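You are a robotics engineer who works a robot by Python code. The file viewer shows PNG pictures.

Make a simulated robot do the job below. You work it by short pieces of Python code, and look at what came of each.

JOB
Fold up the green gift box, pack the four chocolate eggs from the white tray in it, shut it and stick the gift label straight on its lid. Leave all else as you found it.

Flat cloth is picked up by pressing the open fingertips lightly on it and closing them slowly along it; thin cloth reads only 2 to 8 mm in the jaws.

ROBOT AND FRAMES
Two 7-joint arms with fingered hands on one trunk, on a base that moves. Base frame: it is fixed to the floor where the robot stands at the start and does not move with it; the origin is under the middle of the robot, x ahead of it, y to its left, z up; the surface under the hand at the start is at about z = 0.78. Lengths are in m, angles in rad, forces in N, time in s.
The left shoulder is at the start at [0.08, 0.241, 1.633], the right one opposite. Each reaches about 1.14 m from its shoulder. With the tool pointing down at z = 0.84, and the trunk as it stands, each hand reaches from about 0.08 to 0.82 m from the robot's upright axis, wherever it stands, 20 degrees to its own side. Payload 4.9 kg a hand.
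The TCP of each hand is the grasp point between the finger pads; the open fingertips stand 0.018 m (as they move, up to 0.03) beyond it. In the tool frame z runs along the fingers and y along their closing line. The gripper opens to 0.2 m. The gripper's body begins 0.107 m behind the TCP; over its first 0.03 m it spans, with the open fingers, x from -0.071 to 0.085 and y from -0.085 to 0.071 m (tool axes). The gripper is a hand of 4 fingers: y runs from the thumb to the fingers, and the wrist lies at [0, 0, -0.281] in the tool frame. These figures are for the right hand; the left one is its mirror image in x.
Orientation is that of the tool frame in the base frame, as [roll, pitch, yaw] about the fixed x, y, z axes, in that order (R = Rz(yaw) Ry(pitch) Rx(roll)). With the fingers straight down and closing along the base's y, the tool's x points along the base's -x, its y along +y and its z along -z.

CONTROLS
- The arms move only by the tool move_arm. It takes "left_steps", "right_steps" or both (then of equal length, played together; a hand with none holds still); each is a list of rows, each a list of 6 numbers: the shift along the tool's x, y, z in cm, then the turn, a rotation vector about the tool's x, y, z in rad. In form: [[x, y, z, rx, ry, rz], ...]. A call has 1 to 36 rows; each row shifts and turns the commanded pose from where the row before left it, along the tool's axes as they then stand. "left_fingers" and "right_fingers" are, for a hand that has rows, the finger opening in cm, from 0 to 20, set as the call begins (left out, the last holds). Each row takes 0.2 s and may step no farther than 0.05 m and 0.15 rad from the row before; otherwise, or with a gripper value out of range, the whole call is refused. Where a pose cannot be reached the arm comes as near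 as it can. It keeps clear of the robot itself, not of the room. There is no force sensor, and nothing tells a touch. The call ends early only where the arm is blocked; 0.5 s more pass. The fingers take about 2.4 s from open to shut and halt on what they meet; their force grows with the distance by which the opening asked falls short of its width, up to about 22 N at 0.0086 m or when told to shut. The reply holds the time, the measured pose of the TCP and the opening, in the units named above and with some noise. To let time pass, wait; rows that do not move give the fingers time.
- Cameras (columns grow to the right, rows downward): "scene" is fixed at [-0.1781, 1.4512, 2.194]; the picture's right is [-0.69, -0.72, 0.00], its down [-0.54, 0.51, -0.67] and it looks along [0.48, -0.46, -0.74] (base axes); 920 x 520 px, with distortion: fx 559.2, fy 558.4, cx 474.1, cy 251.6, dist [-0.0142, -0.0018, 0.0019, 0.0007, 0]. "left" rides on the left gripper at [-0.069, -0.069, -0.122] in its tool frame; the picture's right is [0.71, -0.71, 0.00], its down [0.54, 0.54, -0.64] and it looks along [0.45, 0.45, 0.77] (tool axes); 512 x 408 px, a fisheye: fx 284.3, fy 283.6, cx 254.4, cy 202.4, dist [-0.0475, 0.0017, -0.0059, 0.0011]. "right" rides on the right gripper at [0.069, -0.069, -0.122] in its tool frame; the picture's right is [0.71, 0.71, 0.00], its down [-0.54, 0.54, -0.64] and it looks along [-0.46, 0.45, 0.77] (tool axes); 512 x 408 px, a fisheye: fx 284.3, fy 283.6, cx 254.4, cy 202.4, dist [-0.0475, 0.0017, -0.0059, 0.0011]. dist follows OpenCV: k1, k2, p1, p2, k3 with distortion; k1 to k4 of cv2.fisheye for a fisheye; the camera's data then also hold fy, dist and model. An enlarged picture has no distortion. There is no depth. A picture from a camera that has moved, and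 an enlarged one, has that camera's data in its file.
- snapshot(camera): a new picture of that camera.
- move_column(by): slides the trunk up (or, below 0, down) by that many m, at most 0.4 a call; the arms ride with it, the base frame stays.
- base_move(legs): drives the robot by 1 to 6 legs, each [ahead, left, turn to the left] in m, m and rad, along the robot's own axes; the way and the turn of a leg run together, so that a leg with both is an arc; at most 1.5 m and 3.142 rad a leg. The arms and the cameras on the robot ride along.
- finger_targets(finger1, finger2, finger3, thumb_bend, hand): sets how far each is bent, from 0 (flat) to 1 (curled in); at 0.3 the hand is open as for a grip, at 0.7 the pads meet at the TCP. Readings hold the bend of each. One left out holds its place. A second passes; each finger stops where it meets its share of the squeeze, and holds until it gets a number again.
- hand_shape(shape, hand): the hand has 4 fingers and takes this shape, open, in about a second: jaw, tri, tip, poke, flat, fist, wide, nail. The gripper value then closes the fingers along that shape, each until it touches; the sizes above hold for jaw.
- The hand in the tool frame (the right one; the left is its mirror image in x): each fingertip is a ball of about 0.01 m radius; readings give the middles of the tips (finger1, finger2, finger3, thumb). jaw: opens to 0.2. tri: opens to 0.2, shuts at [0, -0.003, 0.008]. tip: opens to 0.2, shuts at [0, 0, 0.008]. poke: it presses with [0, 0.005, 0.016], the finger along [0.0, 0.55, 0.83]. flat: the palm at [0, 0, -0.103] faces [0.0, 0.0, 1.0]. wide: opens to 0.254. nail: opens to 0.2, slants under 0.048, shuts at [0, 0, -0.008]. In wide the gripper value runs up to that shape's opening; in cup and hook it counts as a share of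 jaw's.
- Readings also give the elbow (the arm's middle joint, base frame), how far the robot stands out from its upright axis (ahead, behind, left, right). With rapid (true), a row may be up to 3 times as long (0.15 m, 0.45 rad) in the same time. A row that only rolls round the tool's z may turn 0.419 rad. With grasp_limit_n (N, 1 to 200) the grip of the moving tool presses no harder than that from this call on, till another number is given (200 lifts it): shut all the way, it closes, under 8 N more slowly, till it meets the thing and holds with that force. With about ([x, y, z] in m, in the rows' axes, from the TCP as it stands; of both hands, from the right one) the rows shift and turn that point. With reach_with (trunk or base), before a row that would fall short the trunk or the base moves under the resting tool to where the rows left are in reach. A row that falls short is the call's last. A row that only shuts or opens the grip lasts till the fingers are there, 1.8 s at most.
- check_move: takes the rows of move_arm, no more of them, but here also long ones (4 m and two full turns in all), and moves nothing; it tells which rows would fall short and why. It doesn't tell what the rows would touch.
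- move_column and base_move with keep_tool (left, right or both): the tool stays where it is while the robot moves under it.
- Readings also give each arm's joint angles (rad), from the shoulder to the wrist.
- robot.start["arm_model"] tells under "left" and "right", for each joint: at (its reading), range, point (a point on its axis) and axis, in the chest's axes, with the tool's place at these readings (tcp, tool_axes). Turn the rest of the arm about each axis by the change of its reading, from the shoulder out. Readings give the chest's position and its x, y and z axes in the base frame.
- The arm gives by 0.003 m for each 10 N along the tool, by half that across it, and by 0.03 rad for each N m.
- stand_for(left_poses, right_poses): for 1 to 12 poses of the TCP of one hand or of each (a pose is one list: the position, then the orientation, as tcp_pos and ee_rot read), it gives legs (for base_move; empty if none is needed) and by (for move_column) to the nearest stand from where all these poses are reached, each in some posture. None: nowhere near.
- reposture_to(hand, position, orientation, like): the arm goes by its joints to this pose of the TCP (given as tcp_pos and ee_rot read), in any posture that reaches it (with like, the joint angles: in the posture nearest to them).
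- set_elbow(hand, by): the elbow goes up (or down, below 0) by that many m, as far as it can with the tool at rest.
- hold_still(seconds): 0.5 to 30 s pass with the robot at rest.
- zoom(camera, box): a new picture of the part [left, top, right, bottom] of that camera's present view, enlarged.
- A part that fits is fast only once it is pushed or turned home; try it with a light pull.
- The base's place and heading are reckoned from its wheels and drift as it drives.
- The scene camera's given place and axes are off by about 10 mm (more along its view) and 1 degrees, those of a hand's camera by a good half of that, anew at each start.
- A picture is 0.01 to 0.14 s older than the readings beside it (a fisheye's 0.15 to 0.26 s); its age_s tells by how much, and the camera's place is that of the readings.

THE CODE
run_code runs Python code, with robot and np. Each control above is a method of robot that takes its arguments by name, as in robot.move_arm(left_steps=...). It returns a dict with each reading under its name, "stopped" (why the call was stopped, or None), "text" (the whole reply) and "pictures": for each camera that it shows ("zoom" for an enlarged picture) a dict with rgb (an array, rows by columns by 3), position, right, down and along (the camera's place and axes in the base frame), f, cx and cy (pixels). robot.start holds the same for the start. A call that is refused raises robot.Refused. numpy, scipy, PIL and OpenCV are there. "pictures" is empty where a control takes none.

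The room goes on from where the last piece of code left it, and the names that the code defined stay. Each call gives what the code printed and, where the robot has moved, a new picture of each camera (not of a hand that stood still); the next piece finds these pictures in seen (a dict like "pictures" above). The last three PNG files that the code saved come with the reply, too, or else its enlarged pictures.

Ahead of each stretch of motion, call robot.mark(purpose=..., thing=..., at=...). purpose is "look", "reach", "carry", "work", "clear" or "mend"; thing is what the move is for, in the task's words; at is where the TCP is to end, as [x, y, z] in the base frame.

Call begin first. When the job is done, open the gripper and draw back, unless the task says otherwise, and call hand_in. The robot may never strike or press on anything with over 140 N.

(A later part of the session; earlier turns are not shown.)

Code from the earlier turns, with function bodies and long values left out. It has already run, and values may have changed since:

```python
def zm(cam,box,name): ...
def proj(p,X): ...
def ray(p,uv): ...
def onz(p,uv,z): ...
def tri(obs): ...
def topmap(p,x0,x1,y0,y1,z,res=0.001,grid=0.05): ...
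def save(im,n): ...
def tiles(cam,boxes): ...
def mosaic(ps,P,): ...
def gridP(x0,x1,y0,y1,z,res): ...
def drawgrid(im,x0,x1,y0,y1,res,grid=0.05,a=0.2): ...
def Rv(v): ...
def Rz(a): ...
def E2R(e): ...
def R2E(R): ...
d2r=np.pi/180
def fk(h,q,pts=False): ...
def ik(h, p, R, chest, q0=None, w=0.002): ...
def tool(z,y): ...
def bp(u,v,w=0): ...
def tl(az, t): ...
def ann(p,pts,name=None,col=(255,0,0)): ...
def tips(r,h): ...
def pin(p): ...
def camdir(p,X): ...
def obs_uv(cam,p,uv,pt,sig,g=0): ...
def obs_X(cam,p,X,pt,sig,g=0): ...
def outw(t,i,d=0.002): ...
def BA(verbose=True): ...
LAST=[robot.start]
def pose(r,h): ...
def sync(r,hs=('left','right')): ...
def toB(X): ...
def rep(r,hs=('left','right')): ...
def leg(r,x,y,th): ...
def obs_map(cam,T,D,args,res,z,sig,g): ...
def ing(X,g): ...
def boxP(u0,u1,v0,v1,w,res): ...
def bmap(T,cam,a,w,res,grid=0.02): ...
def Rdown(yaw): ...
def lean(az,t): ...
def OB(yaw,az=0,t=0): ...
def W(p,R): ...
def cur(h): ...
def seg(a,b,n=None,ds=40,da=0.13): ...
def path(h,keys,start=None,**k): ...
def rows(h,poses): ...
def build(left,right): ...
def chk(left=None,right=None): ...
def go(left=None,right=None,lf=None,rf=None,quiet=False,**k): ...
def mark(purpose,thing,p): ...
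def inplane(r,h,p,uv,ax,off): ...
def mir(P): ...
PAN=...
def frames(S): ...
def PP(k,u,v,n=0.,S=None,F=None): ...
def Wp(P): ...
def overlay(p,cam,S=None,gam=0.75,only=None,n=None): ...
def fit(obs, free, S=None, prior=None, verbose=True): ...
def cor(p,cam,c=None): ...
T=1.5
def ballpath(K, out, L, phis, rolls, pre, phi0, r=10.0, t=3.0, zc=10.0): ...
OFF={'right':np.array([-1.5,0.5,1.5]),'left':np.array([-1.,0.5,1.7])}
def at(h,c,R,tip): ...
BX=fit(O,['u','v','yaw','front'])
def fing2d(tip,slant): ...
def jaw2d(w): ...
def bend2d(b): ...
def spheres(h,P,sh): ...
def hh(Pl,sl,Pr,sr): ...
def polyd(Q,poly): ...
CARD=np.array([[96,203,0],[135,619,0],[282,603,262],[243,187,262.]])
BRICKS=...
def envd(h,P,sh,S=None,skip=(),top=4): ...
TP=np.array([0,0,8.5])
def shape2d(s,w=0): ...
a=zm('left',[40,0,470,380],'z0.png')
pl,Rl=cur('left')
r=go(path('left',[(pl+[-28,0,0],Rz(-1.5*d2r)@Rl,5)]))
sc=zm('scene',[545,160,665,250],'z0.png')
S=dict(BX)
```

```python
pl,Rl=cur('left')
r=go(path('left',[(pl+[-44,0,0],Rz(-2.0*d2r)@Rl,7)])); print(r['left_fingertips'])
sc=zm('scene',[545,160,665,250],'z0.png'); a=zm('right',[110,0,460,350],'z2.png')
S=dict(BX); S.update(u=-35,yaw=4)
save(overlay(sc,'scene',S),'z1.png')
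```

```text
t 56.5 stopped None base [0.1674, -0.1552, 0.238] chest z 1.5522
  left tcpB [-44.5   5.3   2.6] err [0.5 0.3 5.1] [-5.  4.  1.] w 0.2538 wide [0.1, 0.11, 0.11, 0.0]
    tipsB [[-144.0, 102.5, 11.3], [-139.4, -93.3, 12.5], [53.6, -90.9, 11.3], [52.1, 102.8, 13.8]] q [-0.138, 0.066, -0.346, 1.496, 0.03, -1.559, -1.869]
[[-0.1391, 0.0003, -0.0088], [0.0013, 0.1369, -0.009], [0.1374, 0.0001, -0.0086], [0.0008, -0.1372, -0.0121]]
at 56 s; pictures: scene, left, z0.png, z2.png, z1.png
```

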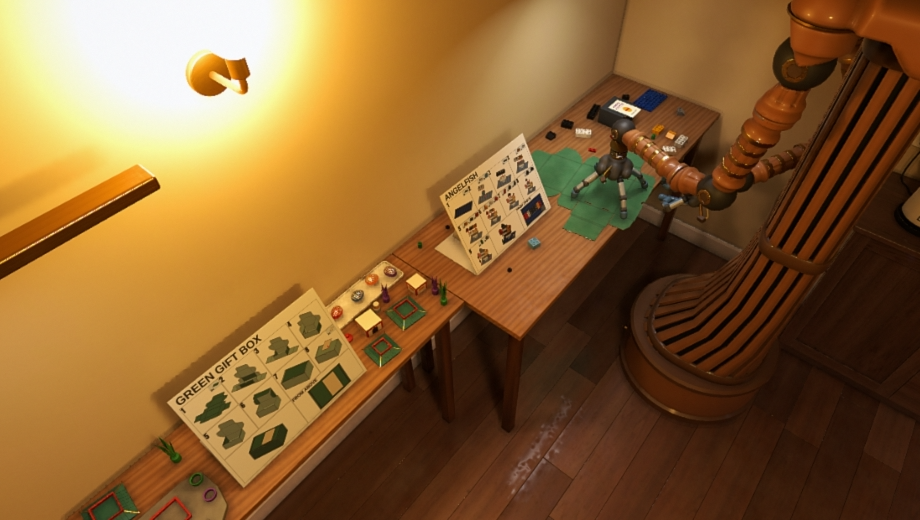

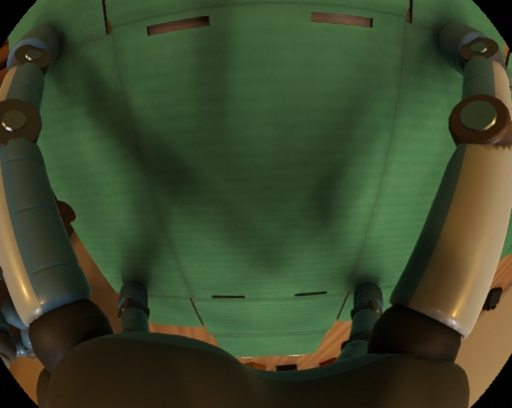

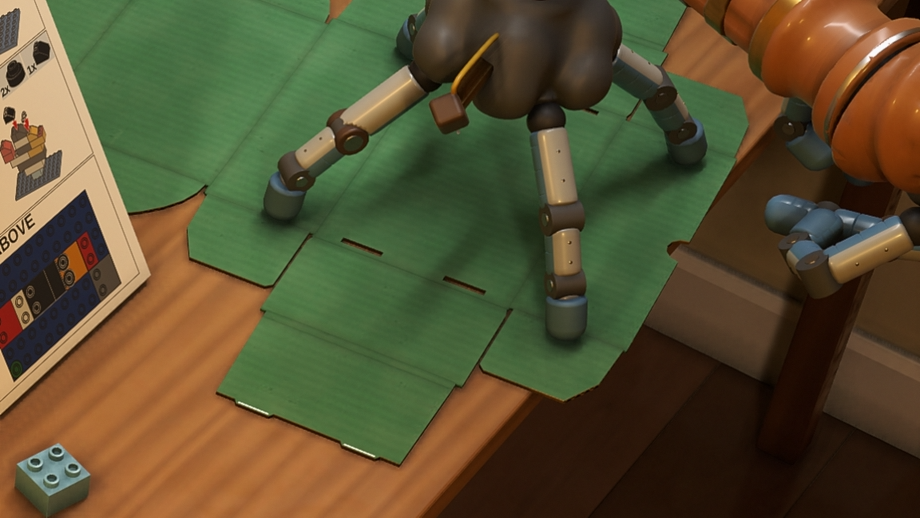

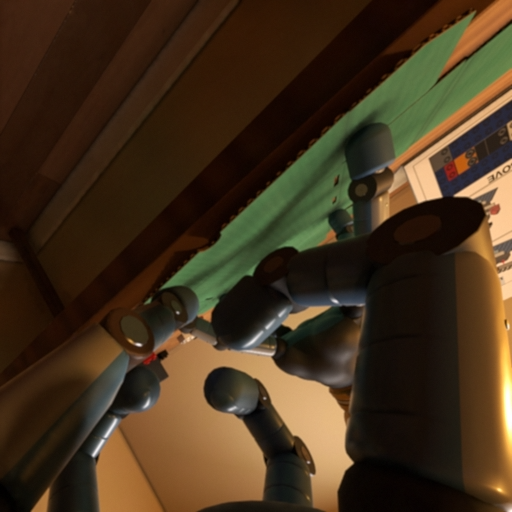

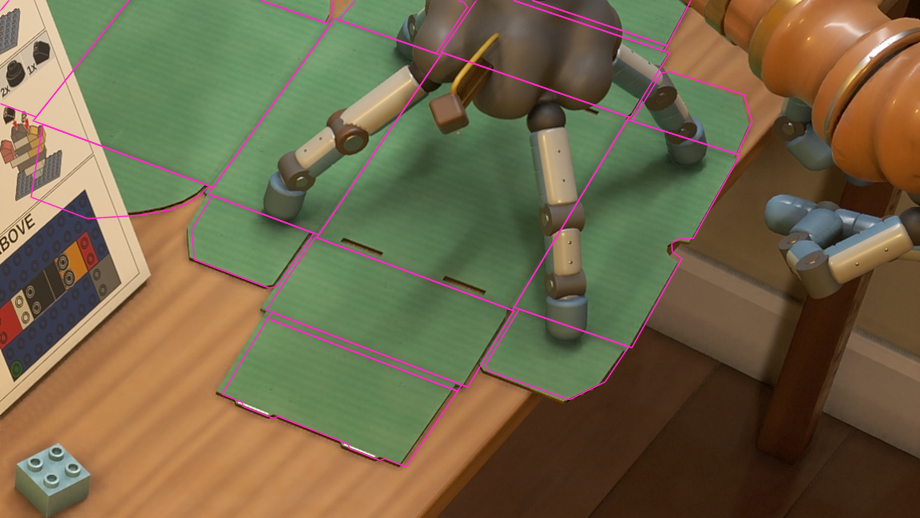

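```python
O=[('scene',sc,(362,246),'base',(35,102,T)),('scene',sc,(464,285),'base',(-35,102,T)),('scene',sc,(217,392),'iL',(60.5,269,T)),('scene',sc,(399,463),'iL',(-60.5,269,T)),
('scene',sc,(566,400),'eFL',(-126,167,T)),('scene',sc,(744,96),'eFR',(-126,-167,T)),('scene',sc,(189,257),'eBL',(126,167,T))]
BX.update(u=-34,v=0,yaw=3.5,front=1); BX=fit(O,['u','v','yaw'])
def envd(h,P,sh,S=None,skip=(),top=4,skipw=()):
    a,ra,na=spheres(h,P,sh); F=frames(S or BX); out=[]; m=np.array([n not in skip for n in na])
    def add(d,what):
        if what in skipw: return
        d=np.where(m,d,1e4) if what in PAN else d; i=d.argmin(); out.append((round(float(d[i]),1),na[i],what))
    for k,(par,hp,ax,poly) in PAN.items():
        R,t=F[k]; Q=(a-t)@R; add(np.hypot(polyd(Q[:,:2],poly),np.maximum(np.abs(Q[:,2])-1.5,0))-ra,k)
    eu=-160+0.085*a[:,1]; add(np.hypot(np.maximum(eu-a[:,0],0),np.maximum(a[:,2],0))-ra,'table')
    e1=CARD[1]-CARD[0]; e1=e1/np.linalg.norm(e1); e2=CARD[3]-CARD[0]; e2=e2-e1*(e1@e2); e2/=np.linalg.norm(e2); Rc=np.stack([e1,e2,np.cross(e1,e2)],1)
    Q=(a-CARD[0])@Rc; add(np.hypot(polyd(Q[:,:2],((CARD-CARD[0])@Rc)[:,:2]),Q[:,2])-ra,'CARD')
    add(375+0.085*a[:,1]-a[:,0]-ra,'WALL')
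    Bk=np.array(BRICKS,float); add((np.hypot(np.maximum(np.linalg.norm(a[:,None,:2]-Bk[None,:,:2],axis=2)-Bk[:,2],0),np.maximum(a[:,None,2]-Bk[:,3],0))).min(1)-ra,'BRICK')
    q=np.maximum(np.abs(a-[150,-445,45])-[70,65,50],0); add(np.linalg.norm(q,axis=1)-ra,'DISP')
    return sorted(out)[:top]
TIPS=('f1dT','f2dT','f3dT','thdT')
Rh=OB(125,-55,35); ch=PP('back',110,-65)+[0,0,1.5+12]
Ph=at('right',ch,Rh,TP)
Rf=OB(-135-3,177,55); tipF=np.array([-45*0.5,45*0.5,8])
cF=np.array([-168,62,-16.]); Pf=at('left',cF,Rf,tipF)
print(Ph[0],envd('right',Ph,shape2d('poke'),skip=TIPS)); print(Pf[0],envd('left',Pf,shape2d('jaw',70),top=5))
c=bp(-0.56,-0.02)
for cz in (1.553,1.49):
    chs=(LAST[0]['chest position'][0],LAST[0]['chest position'][1],cz,0.238)
    for h,P in (('right',Ph),('left',Pf),('right',at('right',(200,-160,50),OB(100,-80,50),TP))):
        q,e,er=ik(h,*W(*P),chs,np.array(LAST[0][h+'_joint angles'])*[0.5,1,0.5,1,0.3,1,1 if h=='left' else -1]); print(cz,h,q.round(2),round(e*1000),round(er,3))
pl,Rl=cur('left')
Lp=path('left',[(pl+[0,0,45],Rl,2),(Pf[0]+[-35,0,55],Rf),(Pf[0]+[-35,0,0],Rf),Pf])
Rp=path('right',[((-150,-150,120),OB(50,-130,35)),(Ph[0]+[0,0,50],Rh),Ph])
chk(Lp,Rp)
```

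```text
{'u': -33.5, 'v': -2.6, 'yaw': 3.5} res [0.6 0.5 0.8 0.9 1.2 0.7 1.1]
[ 85.86932877 -65.24082432  20.76279238] [(2.7, 'thd', 'back'), (3.3, 'thdT', 'table'), (15.4, 'thm', 'eBR'), (16.4, 'thm', 'lid')]
[-155.31815744   60.88778057   12.95386993] [(0.7, 'f2dT', 'table'), (5.5, 'f1d', 'eFL'), (6.3, 'f2d', 'front'), (28.4, 'thdT', 'base'), (28.7, 'thdT', 'oL')]
1.553 right [-0.13  0.59  0.08  0.63  0.47 -1.57 -2.19] 0 0.0
1.553 left [-0.43 -0.57 -0.21  1.72 -1.17 -0.55 -1.01] 0 0.0
1.553 right [ 0.12  0.84  0.36  0.19  0.49 -1.4  -2.21] 24 0.072
1.49 right [-0.1   0.51  0.02  0.93  0.52 -1.75 -2.07] 0 0.0
1.49 left [ 0.15 -0.74 -0.36  1.91 -0.71 -0.29 -1.83] 0 0.0
1.49 right [ 0.12  0.9   0.39  0.2   0.45 -1.51 -2.17] 4 0.013
left_steps 20 max step 3.5 0.12
right_steps 20 max step 2.5 0.13
right hand would fall short: row 14, 15, 16, 17, 18, 20 (row 14: joint 1 at its end (1 is at the shoulder); short by 0.011 m and 0.052 rad; another posture of the arm reaches the last pose; with reach_with the robot looks for a place from which the rows are in reach)
left fingertips at the last pose, as now bent (base frame): [[0.457, 0.107, 0.718], [0.492, -0.086, 0.72], [0.602, -0.067, 0.878], [0.566, 0.124, 0.879]]
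right fingertips at the last pose, as now bent (base frame): [[0.793, -0.089, 0.833], [0.794, -0.045, 0.852], [0.838, -0.038, 0.833], [0.796, -0.046, 0.795]]
at 56 s; pictures: scene
```

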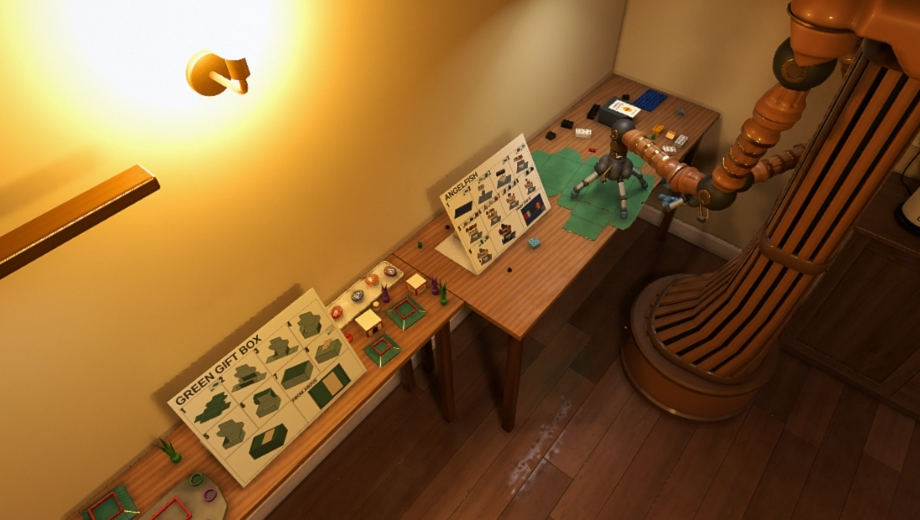

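```python
mark('reach','green gift box: back wall',Ph[0])
r=robot.move_column(by=-0.08,keep_tool='both'); rep(r)
chk(Lp,Rp)
```

```text
t 58.4 stopped None base [0.1674, -0.1553, 0.238] chest z 1.4718
  left tcpB [-45.2   6.    2.3] err [-0.2  1.   4.8] [-5.  5. -1.] w 0.2538 wide [0.11, 0.11, 0.1, 0.0]
    tipsB [[-144.1, 103.4, 12.3], [-142.1, -92.6, 11.5], [53.5, -90.7, 12.7], [51.7, 103.3, 13.5]] q [-0.143, 0.065, -0.337, 1.691, 0.028, -1.756, -1.873]
  right tcpB [-228.4  -39.6   46.8] err [-3.4  0.4  1.8] [-1.  3.  4.] w 0.0 poke [0.75, 0.75, 0.75, 0.81]
    tipsB [[-257.5, -5.6, 71.4], [-234.8, -39.6, 97.1], [-257.9, -73.3, 71.5], [-222.0, -39.6, 41.1]] q [-0.443, -0.654, -0.457, 2.053, -1.054, -0.958, 1.152]
left_steps 20 max step 3.5 0.12
right_steps 20 max step 2.5 0.13
right hand would fall short: row 14, 15, 16, 17, 18 (row 14: joint 1 at its end (1 is at the shoulder); short by 0.013 m and 0.052 rad; another posture of the arm reaches the last pose; with reach_with the robot looks for a place from which the rows are in reach)
left fingertips at the last pose, as now bent (base frame): [[0.458, 0.106, 0.719], [0.491, -0.086, 0.719], [0.601, -0.068, 0.88], [0.565, 0.124, 0.88]]
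right fingertips at the last pose, as now bent (base frame): [[0.792, -0.088, 0.833], [0.793, -0.044, 0.852], [0.837, -0.037, 0.833], [0.795, -0.045, 0.795]]
at 58 s; pictures: scene
```

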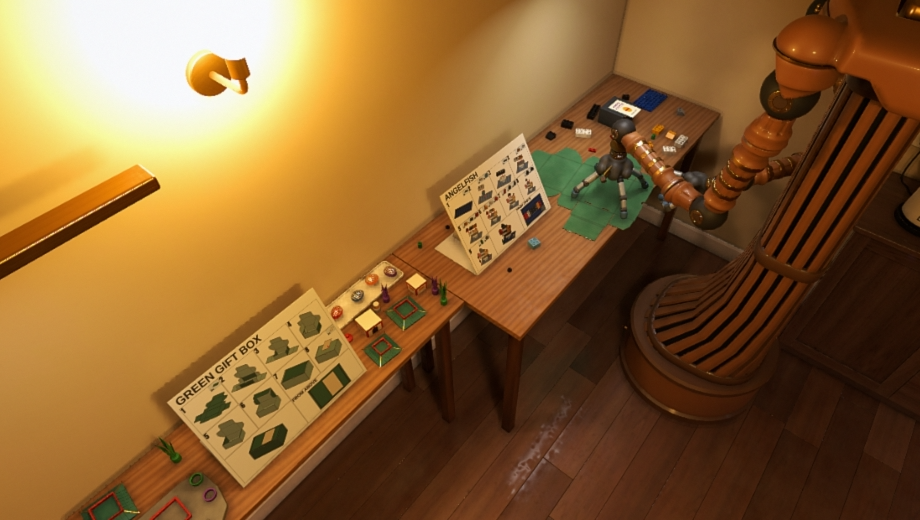

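```python
def tilted(S0,a,fr=None):
    S=dict(S0); k0=PP('base',66.5,0,S=S0); S['pitch']=a; S['back']=a
    if fr is not None: S['front']=fr
    d=k0-PP('base',66.5,0,S=S); S['u']+=d[0]; S['v']+=d[1]; S['w']+=d[2]; return S
S=tilted(BX,50); print(PP('front',-143.5,0,S=S),PP('lid',276,0,S=S))
for az,ln in ((-55,35),(-70,30),(-70,38),(-80,30),(-60,25)):
    Rh=OB(180+az,az,ln); Ph=at('right',ch,Rh,TP)
    Rp=path('right',[((-160,-150,75),OB(45,-140,40)),((-20,-130,55),OB(170+az,az-20,ln+3)),(Ph[0]+[0,0,15],Rh),Ph])
    kw,_=build(None,Rp); t=robot.check_move(**kw)['text'].split('\n')[0]
    print(az,ln,len(Rp),envd('right',Ph,shape2d('poke'),S,skip=TIPS,skipw=('back','table'),top=2),t[:150])
```

```text
[-100.82182341   -6.73196166  163.22414997] [241.98244742  14.29303807   1.5       ]
-55 35 22 [(15.4, 'thm', 'eBR'), (16.4, 'thm', 'lid')] right hand would fall short: row 17, 18, 19, 20, 21 (row 17: joint 1 at its end (1 is at the shoulder); short by 0.004 m and 0.035 rad; another postur
-70 30 20 [(4.4, 'f1p', 'oR'), (9.0, 'f1m', 'base')] right hand would fall short: row 16, 17, 18, 19 (row 16: joint 1 at its end (1 is at the shoulder); short by 0.01 m and 0.017 rad; another posture of 
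-70 38 20 [(2.8, 'f1p', 'oR'), (9.2, 'f1m', 'base')] right hand would fall short: row 16, 17, 18, 19, 20 (row 16: joint 1 at its end (1 is at the shoulder); short by 0.004 m and 0.0 rad; another posture 
-80 30 18 [(-2.2, 'f1p', 'base'), (-2.2, 'f1p', 'oR')] right hand would fall short: row 15, 16, 17 (row 15: joint 1 at its end (1 is at the shoulder); short by 0.023 m and 0.035 rad; another posture of the
-60 25 21 [(12.8, 'f1p', 'oR'), (16.7, 'f1m', 'base')] right hand would fall short: row 17, 18, 19, 20 (row 17: joint 1 at its end (1 is at the shoulder); short by 0.031 m and 0.052 rad; another posture of
at 58 s; pictures: scene
```

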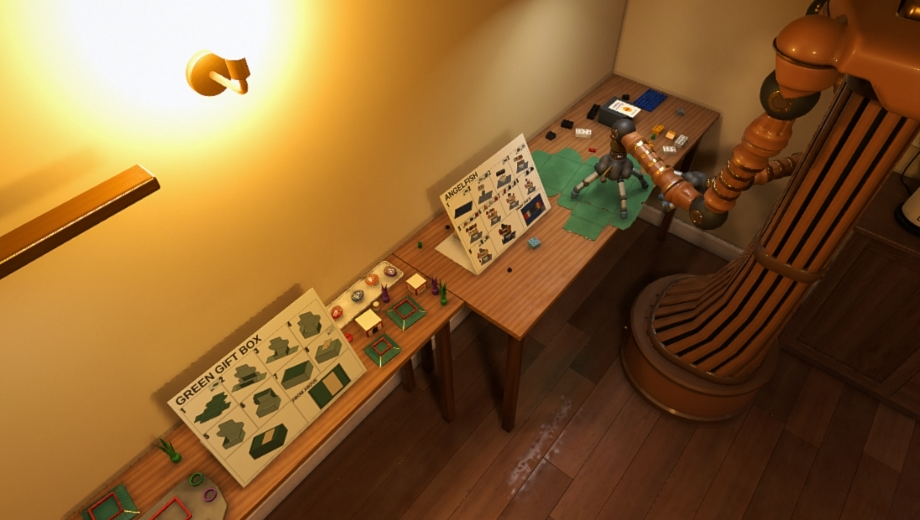

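```python
Rh=OB(122,-58,33); Ph=at('right',ch,Rh,TP)
def ck(left,right):
    kw,_=build(left,right); return robot.check_move(**kw)['text'].split('\nleft fingertips')[0].split('\nright fingertips')[0][:260]
pl,Rl=cur('left')
Lp=path('left',[(pl+[0,0,45],Rl,2),(Pf[0]+[-35,25,55],Rf),(Pf[0]+[-35,0,0],Rf),Pf])
for keys in ([((-190,-110,70),OB(20,180,30)),((-40,-130,60),OB(60,180,10)),(Ph[0]+[0,0,15],Rh),Ph],
             [((-170,-140,70),OB(20,170,25)),((20,-120,60),OB(70,180,5)),(Ph[0]+[0,0,15],Rh),Ph],
             [((-170,-140,70),OB(20,160,35)),((40,-130,60),OB(70,160,25)),(Ph[0]+[0,0,15],Rh),Ph]):
    Rp=path('right',keys); n=len(Rp); LL=Lp+[Lp[-1]]*(n-len(Lp))
    print(n,len(Lp),min(hh(a,shape2d('jaw',70) if i>8 else shape2d('wide'),b,shape2d('poke'))+(i,) for i,(a,b) in enumerate(zip(LL,Rp))),ck(Lp,Rp))
```

```text
21 13 (-8.0, 'f2p', 'f1m', 4) every row is in reach
23 13 (-0.8, 'f2p', 'f1p', 4) every row is in reach
23 13 (-0.9, 'f2m', 'f1m', 4) every row is in reach
at 58 s; pictures: scene
```

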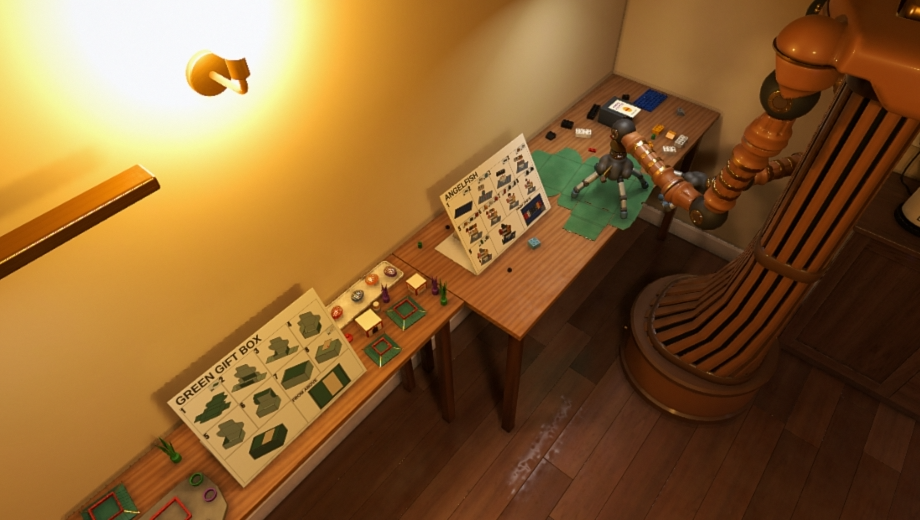

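```python
def jw(w): 
    if w<=200: return shape2d('jaw',w)
    s=(w-200)/54; return [fing2d((110+27*s,8-17*s),-4-5*s)]*4
def report(Lp,Rp,ls,rs,Sf=None,skipL=TIPS,skipR=TIPS,skipw=(),thr=8):
    n=max(len(Lp or []),len(Rp or [])); LL=(list(Lp or [cur('left')])); RR=list(Rp or [cur('right')])
    LL+=[LL[-1]]*(n-len(LL)); RR+=[RR[-1]]*(n-len(RR))
    for i,(a,b) in enumerate(zip(LL,RR)):
        sl=ls(i) if callable(ls) else ls; sr=rs(i) if callable(rs) else rs; S=Sf(i) if callable(Sf) else (Sf or BX)
        o=[('hh',)+hh(a,sl,b,sr)]
        if Lp: o+=[('L',)+e for e in envd('left',a,sl,S,skipL,3,skipw)]
        if Rp: o+=[('R',)+e for e in envd('right',b,sr,S,skipR,3,skipw)]
        o=[e for e in o if e[1]<thr]
        if o: print(i,o)
    print('rows',n)
pl,Rl=cur('left'); p,R=cur('right')
L1=path('left',[(pl+[0,5,45],Rl,3)]); R1=path('right',[((-225,-135,60),OB(8,178,42),3)])
L2=path('left',[((-60,55,75),OB(-135,177,12),4),(Pf[0]+[-38,20,60],Rf,8),(Pf[0]+[-35,0,0],Rf,3),(Pf[0]+[-8,0,0],Rf,2)],start=L1[-1])
R2=path('right',[((-170,-175,70),OB(22,170,25)),((20,-130,60),OB(70,180,5)),(Ph[0]+[0,0,18],Rh),(Ph[0]+[0,0,3],Rh,1),(Ph[0]+[0,0,-4],Rh,2)],start=R1[-1])
report(L1+L2,R1+R2,lambda i: jw(max(70,min(254,254-15*(i-3)))),shape2d('poke'),thr=15)
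print(ck(L1+L2,R1+R2))
```

```text
0 [('L', 11.0, 'f1dT', 'table')]
18 [('L', 10.6, 'f1d', 'front'), ('L', 11.2, 'f1d', 'eFL')]
19 [('L', 6.3, 'f1d', 'eFL'), ('L', 6.9, 'f1d', 'front'), ('L', 8.7, 'f2dT', 'table')]
20 [('L', 6.3, 'f1d', 'eFL'), ('L', 6.9, 'f1d', 'front'), ('L', 8.7, 'f2dT', 'table')]
21 [('L', 6.3, 'f1d', 'eFL'), ('L', 6.9, 'f1d', 'front'), ('L', 8.7, 'f2dT', 'table')]
22 [('L', 6.3, 'f1d', 'eFL'), ('L', 6.9, 'f1d', 'front'), ('L', 8.7, 'f2dT', 'table')]
23 [('L', 6.3, 'f1d', 'eFL'), ('L', 6.9, 'f1d', 'front'), ('L', 8.7, 'f2dT', 'table'), ('R', 6.0, 'thd', 'back'), ('R', 6.3, 'thdT', 'table')]
24 [('L', 6.3, 'f1d', 'eFL'), ('L', 6.9, 'f1d', 'front'), ('L', 8.7, 'f2dT', 'table'), ('R', 2.5, 'thd', 'back'), ('R', 2.8, 'thdT', 'table')]
25 [('L', 6.3, 'f1d', 'eFL'), ('L', 6.9, 'f1d', 'front'), ('L', 8.7, 'f2dT', 'table'), ('R', -1.0, 'thd', 'back'), ('R', -0.7, 'thdT', 'table'), ('R', 12.7, 'thm', 'eBR')]
rows 26
every row is in reach
at 58 s; pictures: scene
```

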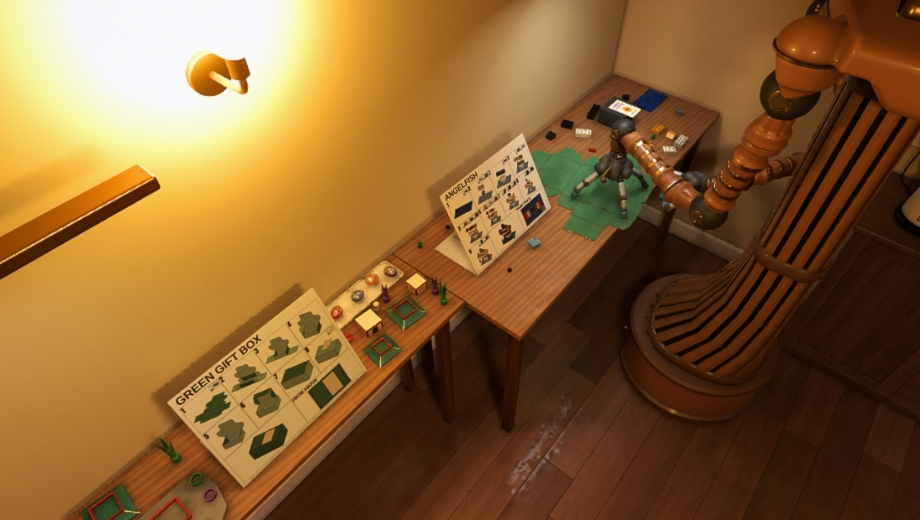

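```python
mark('reach','green gift box: back wall and front edge',Ph[0])
r=go(L1,R1,quiet=True)
r=go(L2[:-2],R2,lf=7); print(r['left_fingertips'],r['right_fingertips'])
sc=zm('scene',[545,140,675,250],'z0.png'); save(overlay(sc,'scene'),'z1.png')
```

```text
t 65.3 stopped None base [0.1674, -0.1553, 0.238] chest z 1.4724
  left tcpB [-190.5   62.6   13.4] err [-0.2  1.7  0.4] [-1.  1. -7.] w 0.07 wide [0.56, 0.56, 0.56, 0.56]
    tipsB [[-199.8, 94.7, -17.4], [-204.2, 31.6, -17.0], [-167.7, 28.6, 35.2], [-163.9, 93.7, 34.5]] q [-0.134, -0.773, -0.312, 1.983, -1.016, -0.431, -1.396]
  right tcpB [ 82.9 -63.9  18.7] err [-2.6  1.2  1.8] [2. 2. 1.] w 0.0 poke [0.75, 0.75, 0.75, 0.81]
    tipsB [[64.9, -99.5, 50.7], [78.5, -56.9, 68.7], [122.7, -64.1, 50.8], [80.5, -58.9, 13.7]] q [-0.368, 0.473, 0.443, 1.098, 0.297, -1.84, -2.091]
[[-0.0446, 0.0001, 0.0085], [0.0, 0.0449, 0.0078], [0.0457, 0.0004, 0.0078], [-0.0008, -0.0453, 0.0081]] [[0.0341, 0.0002, -0.038], [0.0, 0.0343, -0.0373], [-0.0336, -0.0002, -0.0385], [-0.0006, 0.0019, 0.0072]]
at 65 s; pictures: scene, right, left, z0.png, z1.png
```

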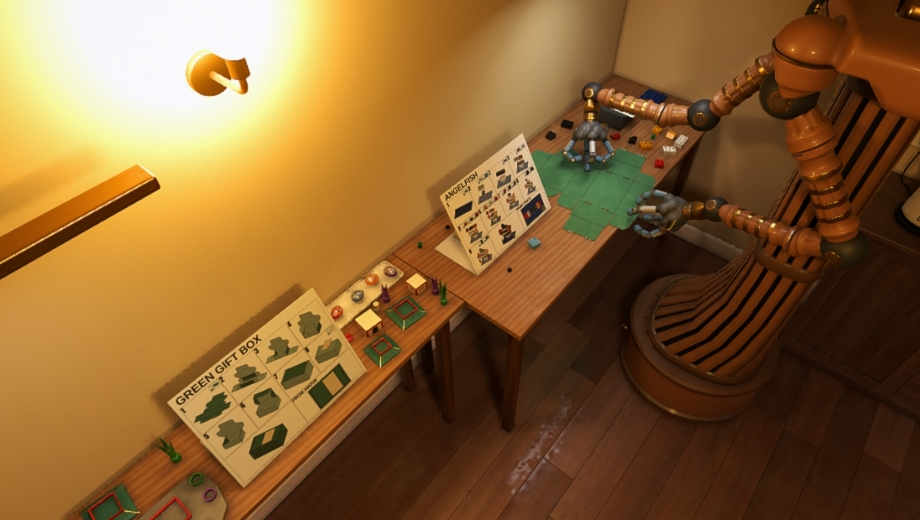

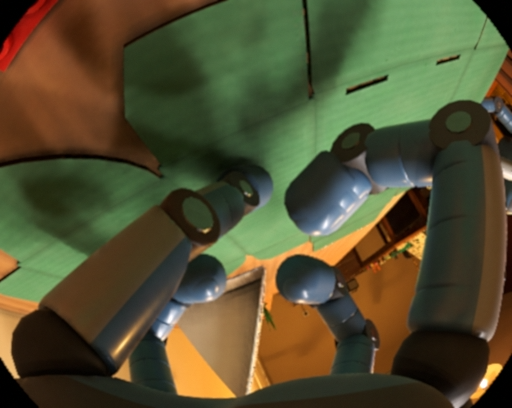

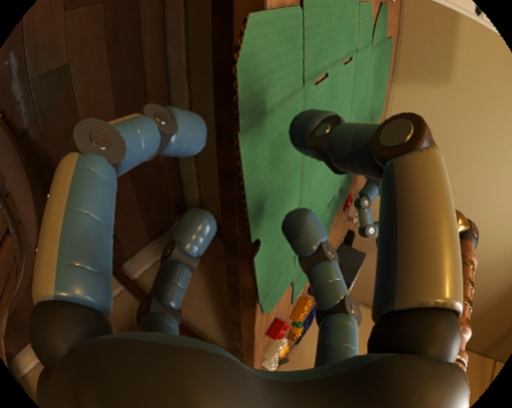

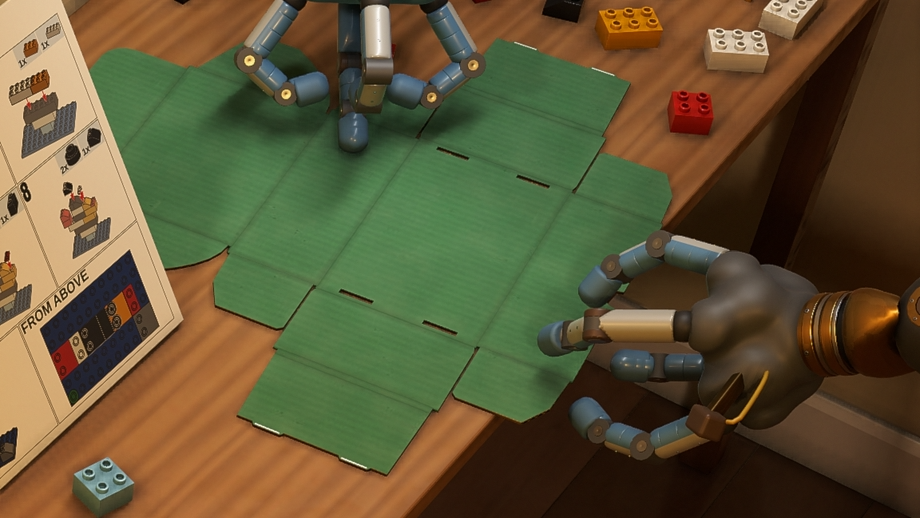

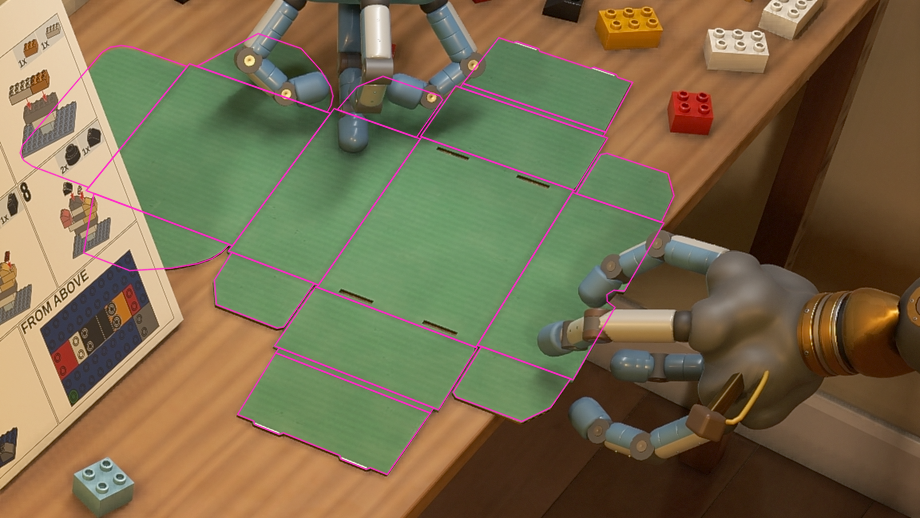

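```python
OFF['left']=np.array([-0.3,1.7,0.5]); BX0=dict(BX); BX0['front']=0
def liftpose(a,ins,yaw):
    S=tilted(BX0,a); return at('left',PP('front',-143.5+ins,64,-12.5,S=S),OB(-135+yaw,180+yaw,55),tipF),S
pl,Rl=cur('left'); p,R=cur('right')
Lp=path('left',[(pl+[32.5,0,0],Rl,3)]); SS=[BX0]*3
for a,ins,yaw in ((0,12,-3),(3,12,-2),(7,14,0),(12,18,2),(18,21,3.5),(25,21,3.5)):
    P,S=liftpose(a,ins,yaw); Lp.append(P); SS.append(S)
Lq=[];SQ=[]
for a in (32,39,46,53,60):
    P,S=liftpose(a,21,3.5); Lq.append(P); SQ.append(S)
Rp=path('right',[(p+[0,0,-4.5],R,2)])
report(Lp+Lq,Rp,shape2d('jaw',70),shape2d('poke'),lambda i:(SS+SQ)[i],skipw=('back',),thr=5)
print(ck(Lp+Lq,Rp))
mark('work','green gift box: break the back crease',Lq[-1][0])
r=go(Lp,Rp)
sc=zm('scene',[545,130,685,250],'z0.png'); save(overlay(sc,'scene',SS[-1]),'z1.png')
```

```text
0 [('R', -3.0, 'thdT', 'table')]
1 [('R', -5.2, 'thdT', 'table')]
2 [('L', 3.2, 'f2dT', 'table'), ('L', 4.6, 'f1d', 'eFL'), ('R', -5.2, 'thdT', 'table')]
3 [('L', -2.0, 'f1d', 'front'), ('L', -1.6, 'f1d', 'eFL'), ('L', 1.2, 'f2dT', 'table'), ('R', -5.2, 'thdT', 'table')]
4 [('L', -1.2, 'f1d', 'front'), ('L', -0.7, 'f1d', 'eFL'), ('L', 1.0, 'f2dT', 'table'), ('R', -5.2, 'thdT', 'table')]
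5 [('L', -0.5, 'f1d', 'front'), ('L', 0.3, 'f1d', 'eFL'), ('L', 4.4, 'f2dT', 'table'), ('R', -5.2, 'thdT', 'table')]
6 [('L', 0.4, 'f1d', 'front'), ('L', 1.5, 'f1d', 'eFL'), ('R', -5.2, 'thdT', 'table')]
7 [('L', 1.4, 'f1d', 'front'), ('L', 2.9, 'f1d', 'eFL'), ('R', -5.2, 'thdT', 'table')]
8 [('L', 2.4, 'f1d', 'front'), ('L', 3.8, 'f1d', 'eFL'), ('R', -5.2, 'thdT', 'table')]
9 [('L', 3.4, 'f1d', 'front'), ('L', 4.7, 'f1d', 'eFL'), ('R', -5.2, 'thdT', 'table')]
10 [('L', 4.3, 'f1d', 'front'), ('R', -5.2, 'thdT', 'table')]
11 [('R', -5.2, 'thdT', 'table')]
12 [('R', -5.2, 'thdT', 'table')]
13 [('R', -5.2, 'thdT', 'table'), ('R', -0.7, 'f1p', 'oR')]
rows 14
every row is in reach
t 67.6 stopped None base [0.1674, -0.1552, 0.238] chest z 1.4724
  left tcpB [-136.8   53.3   99. ] err [-1.5 -0.3 -1.2] [-3.  4. -3.] w 0.0704 wide [0.56, 0.56, 0.56, 0.56]
    tipsB [[-150.5, 84.2, 67.6], [-146.9, 20.8, 68.7], [-110.1, 22.2, 120.7], [-114.0, 87.3, 119.9]] q [-0.164, -0.674, -0.394, 2.161, -0.901, -0.756, -1.51]
  right tcpB [ 83.6 -63.5  17.7] err [-1.9  1.7  5.3] [3. 3. 3.] w 0.0 poke [0.75, 0.75, 0.75, 0.83]
    tipsB [[65.8, -99.1, 49.6], [79.3, -56.5, 67.7], [123.4, -63.6, 49.7], [81.2, -58.5, 12.7]] q [-0.365, 0.475, 0.443, 1.089, 0.298, -1.836, -2.094]
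at 68 s; pictures: scene, left, z0.png, z1.png
```

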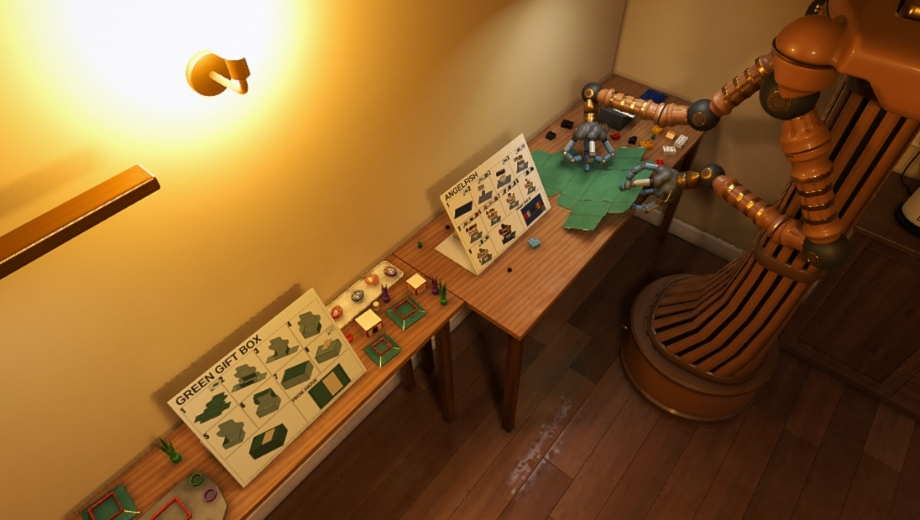

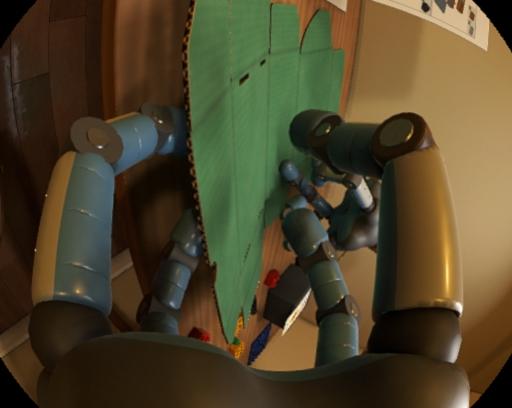

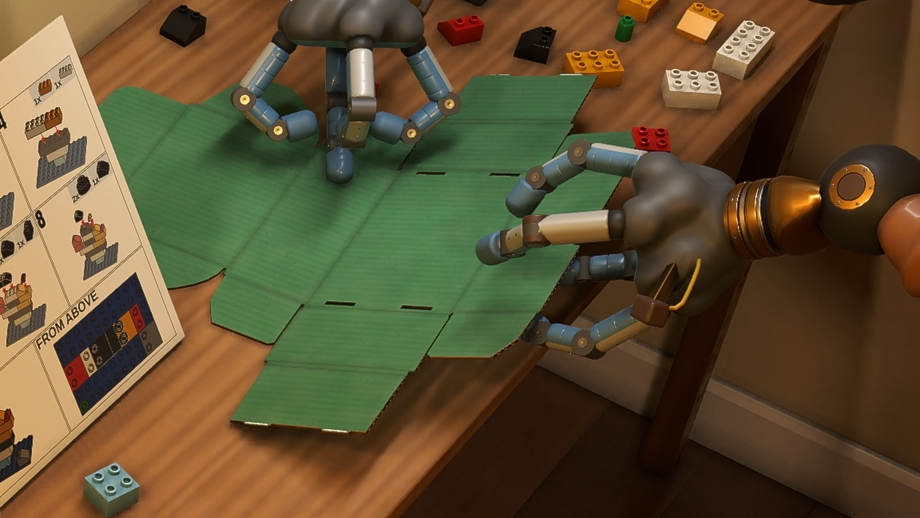

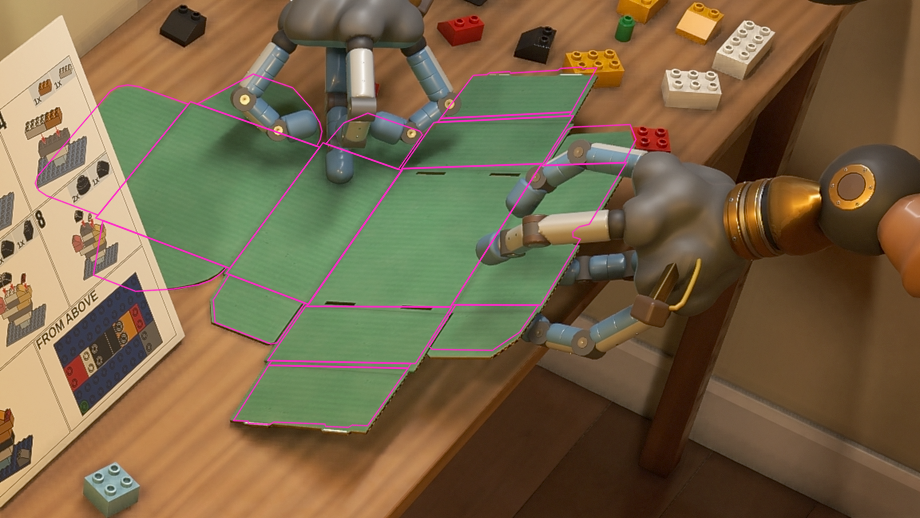

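```python
Lq=[liftpose(a,22,3.5)[0] for a in (32,39,46,51,55)]
r=go(Lq)
sc=zm('scene',[545,120,685,240],'z0.png'); save(overlay(sc,'scene',tilted(BX0,54)),'z1.png')
Lq=[liftpose(a,22,3.5)[0] for a in (49,42,35)]
r=go(Lq)
sc=zm('scene',[545,120,685,240],'z0.png'); save(overlay(sc,'scene',tilted(BX0,34)),'z2.png')
```

```text
t 69.0 stopped None base [0.1673, -0.1553, 0.238] chest z 1.4718
  left tcpB [-77.5  59.4 179.1] err [-0.6  2.3  0.6] [-3.  4. -3.] w 0.0695 wide [0.56, 0.56, 0.56, 0.56]
    tipsB [[-90.0, 89.9, 149.4], [-87.0, 27.6, 149.8], [-50.8, 28.4, 200.8], [-54.6, 93.5, 200.0]] q [-0.192, -0.532, -0.375, 2.302, -0.71, -0.974, -1.723]
t 70.8 stopped None base [0.1674, -0.1553, 0.238] chest z 1.4726
  left tcpB [-118.6   55.8  129.6] err [1.4 1.3 0.4] [-4.  1. -5.] w 0.0702 wide [0.56, 0.56, 0.56, 0.56]
    tipsB [[-131.8, 87.2, 98.1], [-128.0, 23.5, 98.4], [-92.0, 24.7, 151.4], [-95.7, 89.8, 150.6]] q [-0.18, -0.637, -0.391, 2.22, -0.833, -0.829, -1.587]
at 71 s; pictures: scene, left, z1.png, z0.png, z2.png
```

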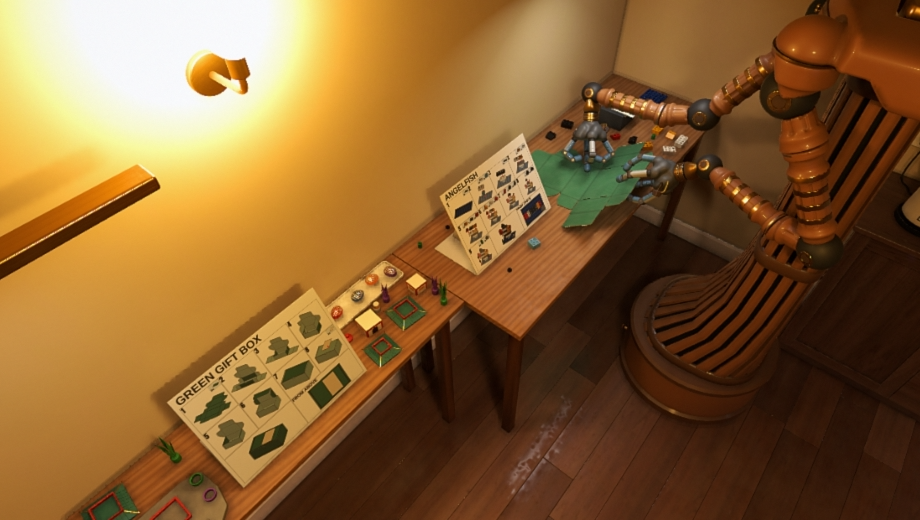

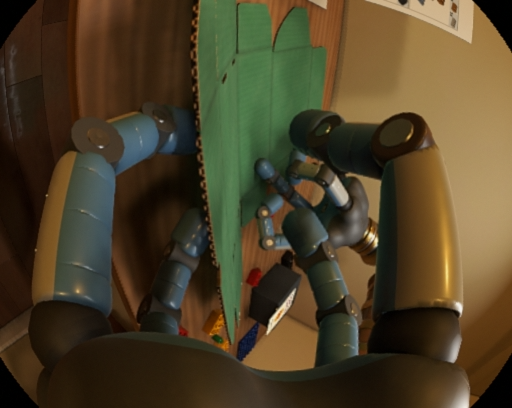

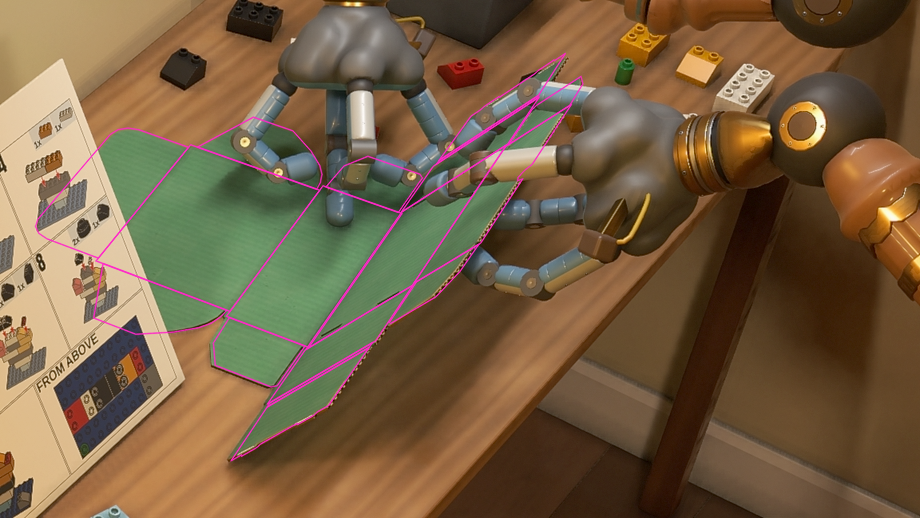

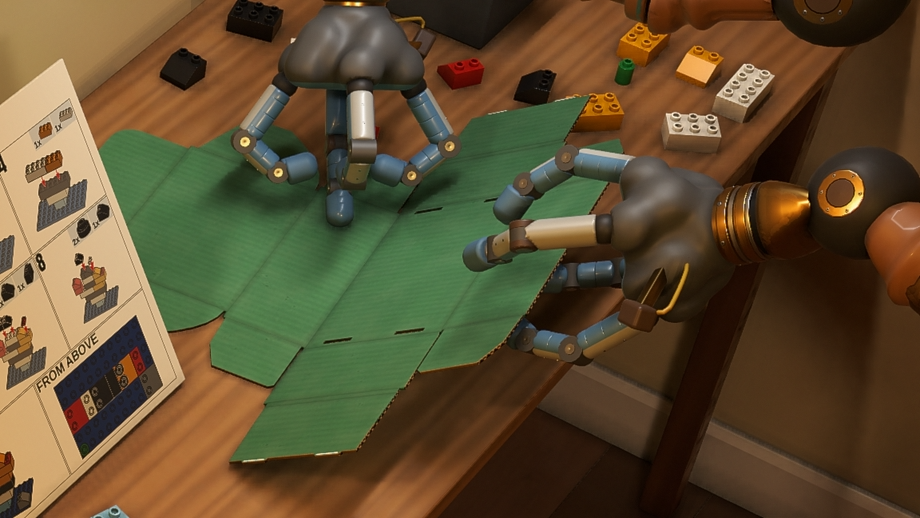

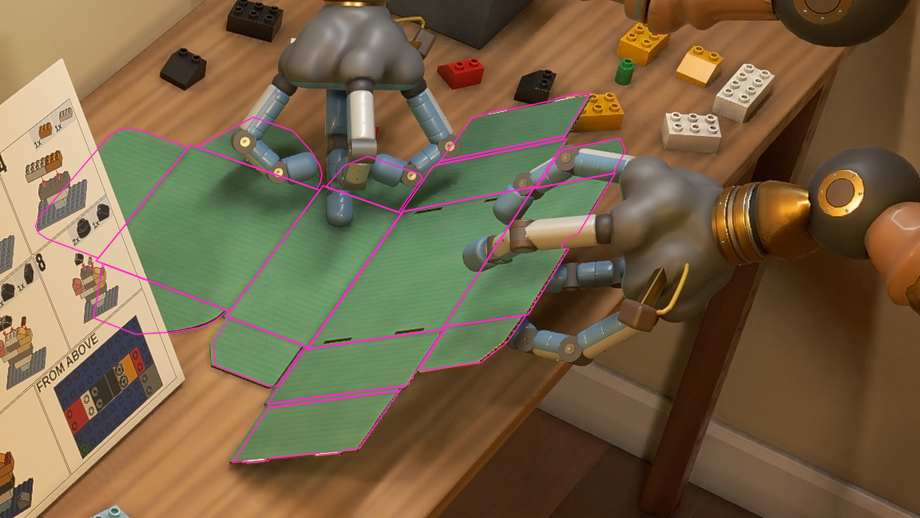

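```python
Lq=[liftpose(a,20,3.5)[0] for a in (28,21)]
r=go(Lq)
sc=zm('scene',[545,120,685,240],'z0.png'); save(overlay(sc,'scene',tilted(BX0,20)),'z2.png')
a=zm('left',[120,60,330,300],'z1.png')
```

```text
t 71.7 stopped None base [0.1674, -0.1553, 0.238] chest z 1.4726
  left tcpB [-140.9   54.9   89.5] err [-0.3  1.7  1.4] [-3. -1. -2.] w 0.0697 wide [0.56, 0.56, 0.56, 0.56]
    tipsB [[-154.1, 86.4, 58.0], [-150.1, 22.6, 58.3], [-114.2, 23.9, 111.4], [-118.2, 89.0, 110.6]] q [-0.164, -0.679, -0.393, 2.133, -0.932, -0.733, -1.47]
at 72 s; pictures: scene, left, z0.png, z2.png, z1.png
```

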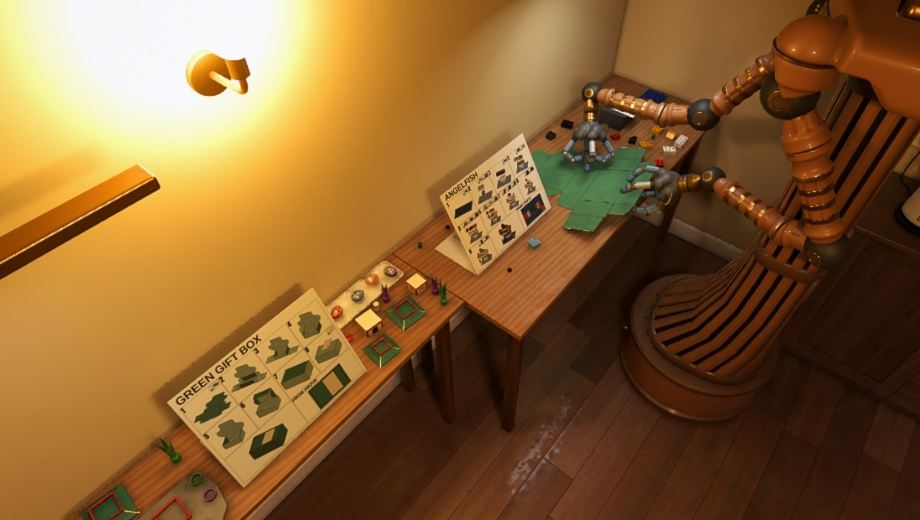

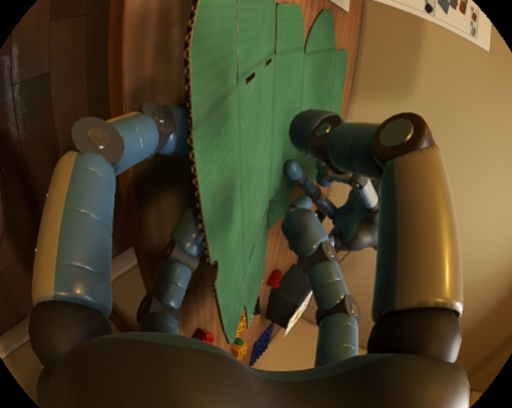

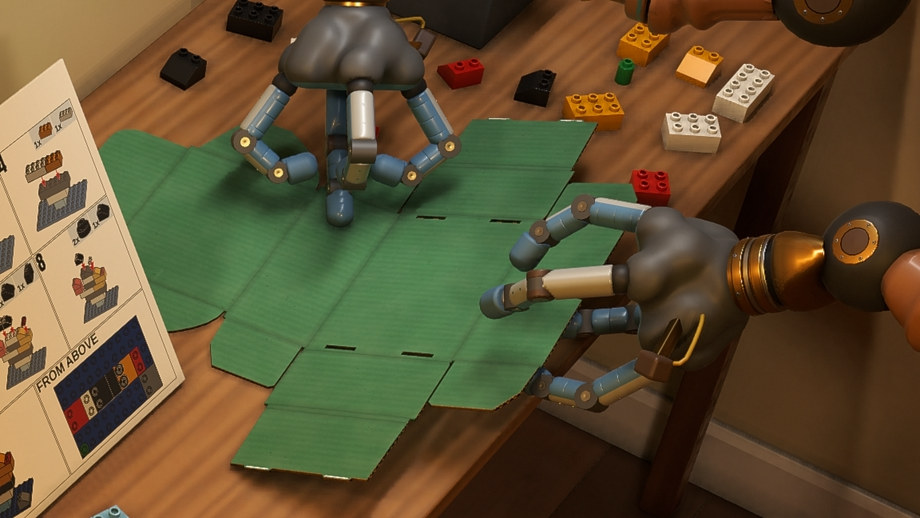

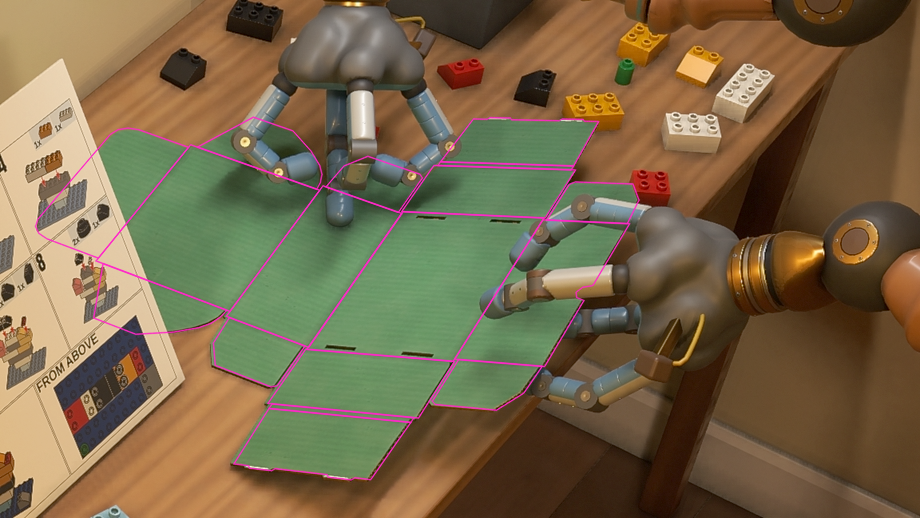

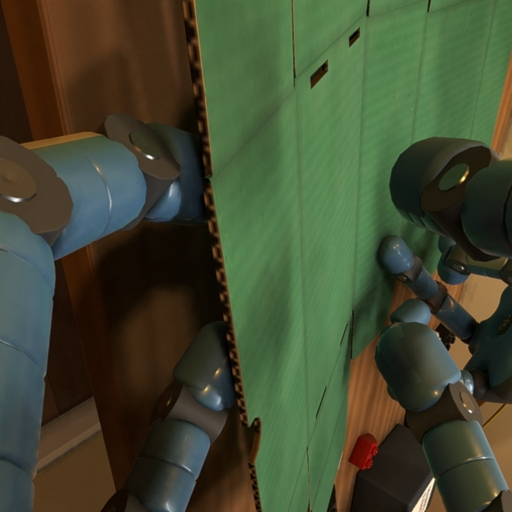

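```python
p,R=cur('right')
mark('clear','green gift box: back wall',p+[25,-45,55])
Rp=path('right',[(p+[2,-2,12],R,2),(p+[25,-45,55],R,3)])
print(ck(None,Rp))
r=go(right=Rp)
sc=zm('scene',[535,120,675,240],'z0.png'); save(overlay(sc,'scene',tilted(BX0,20)),'z2.png')
a=zm('right',[0,0,400,300],'z1.png')
```

```text
every row is in reach
t 73.1 stopped None base [0.1674, -0.1553, 0.238] chest z 1.4725
  right tcpB [ 109.6 -109.1   67.5] err [-0.9  1.1  0.1] [0. 3. 2.] w 0.0 poke [0.75, 0.75, 0.75, 0.81]
    tipsB [[91.7, -144.6, 99.5], [105.3, -101.9, 117.5], [149.4, -109.2, 99.6], [106.9, -105.8, 59.7]] q [-0.284, 0.524, 0.429, 1.138, 0.276, -1.955, -2.121]
at 73 s; pictures: scene, right, z0.png, z2.png, z1.png
```

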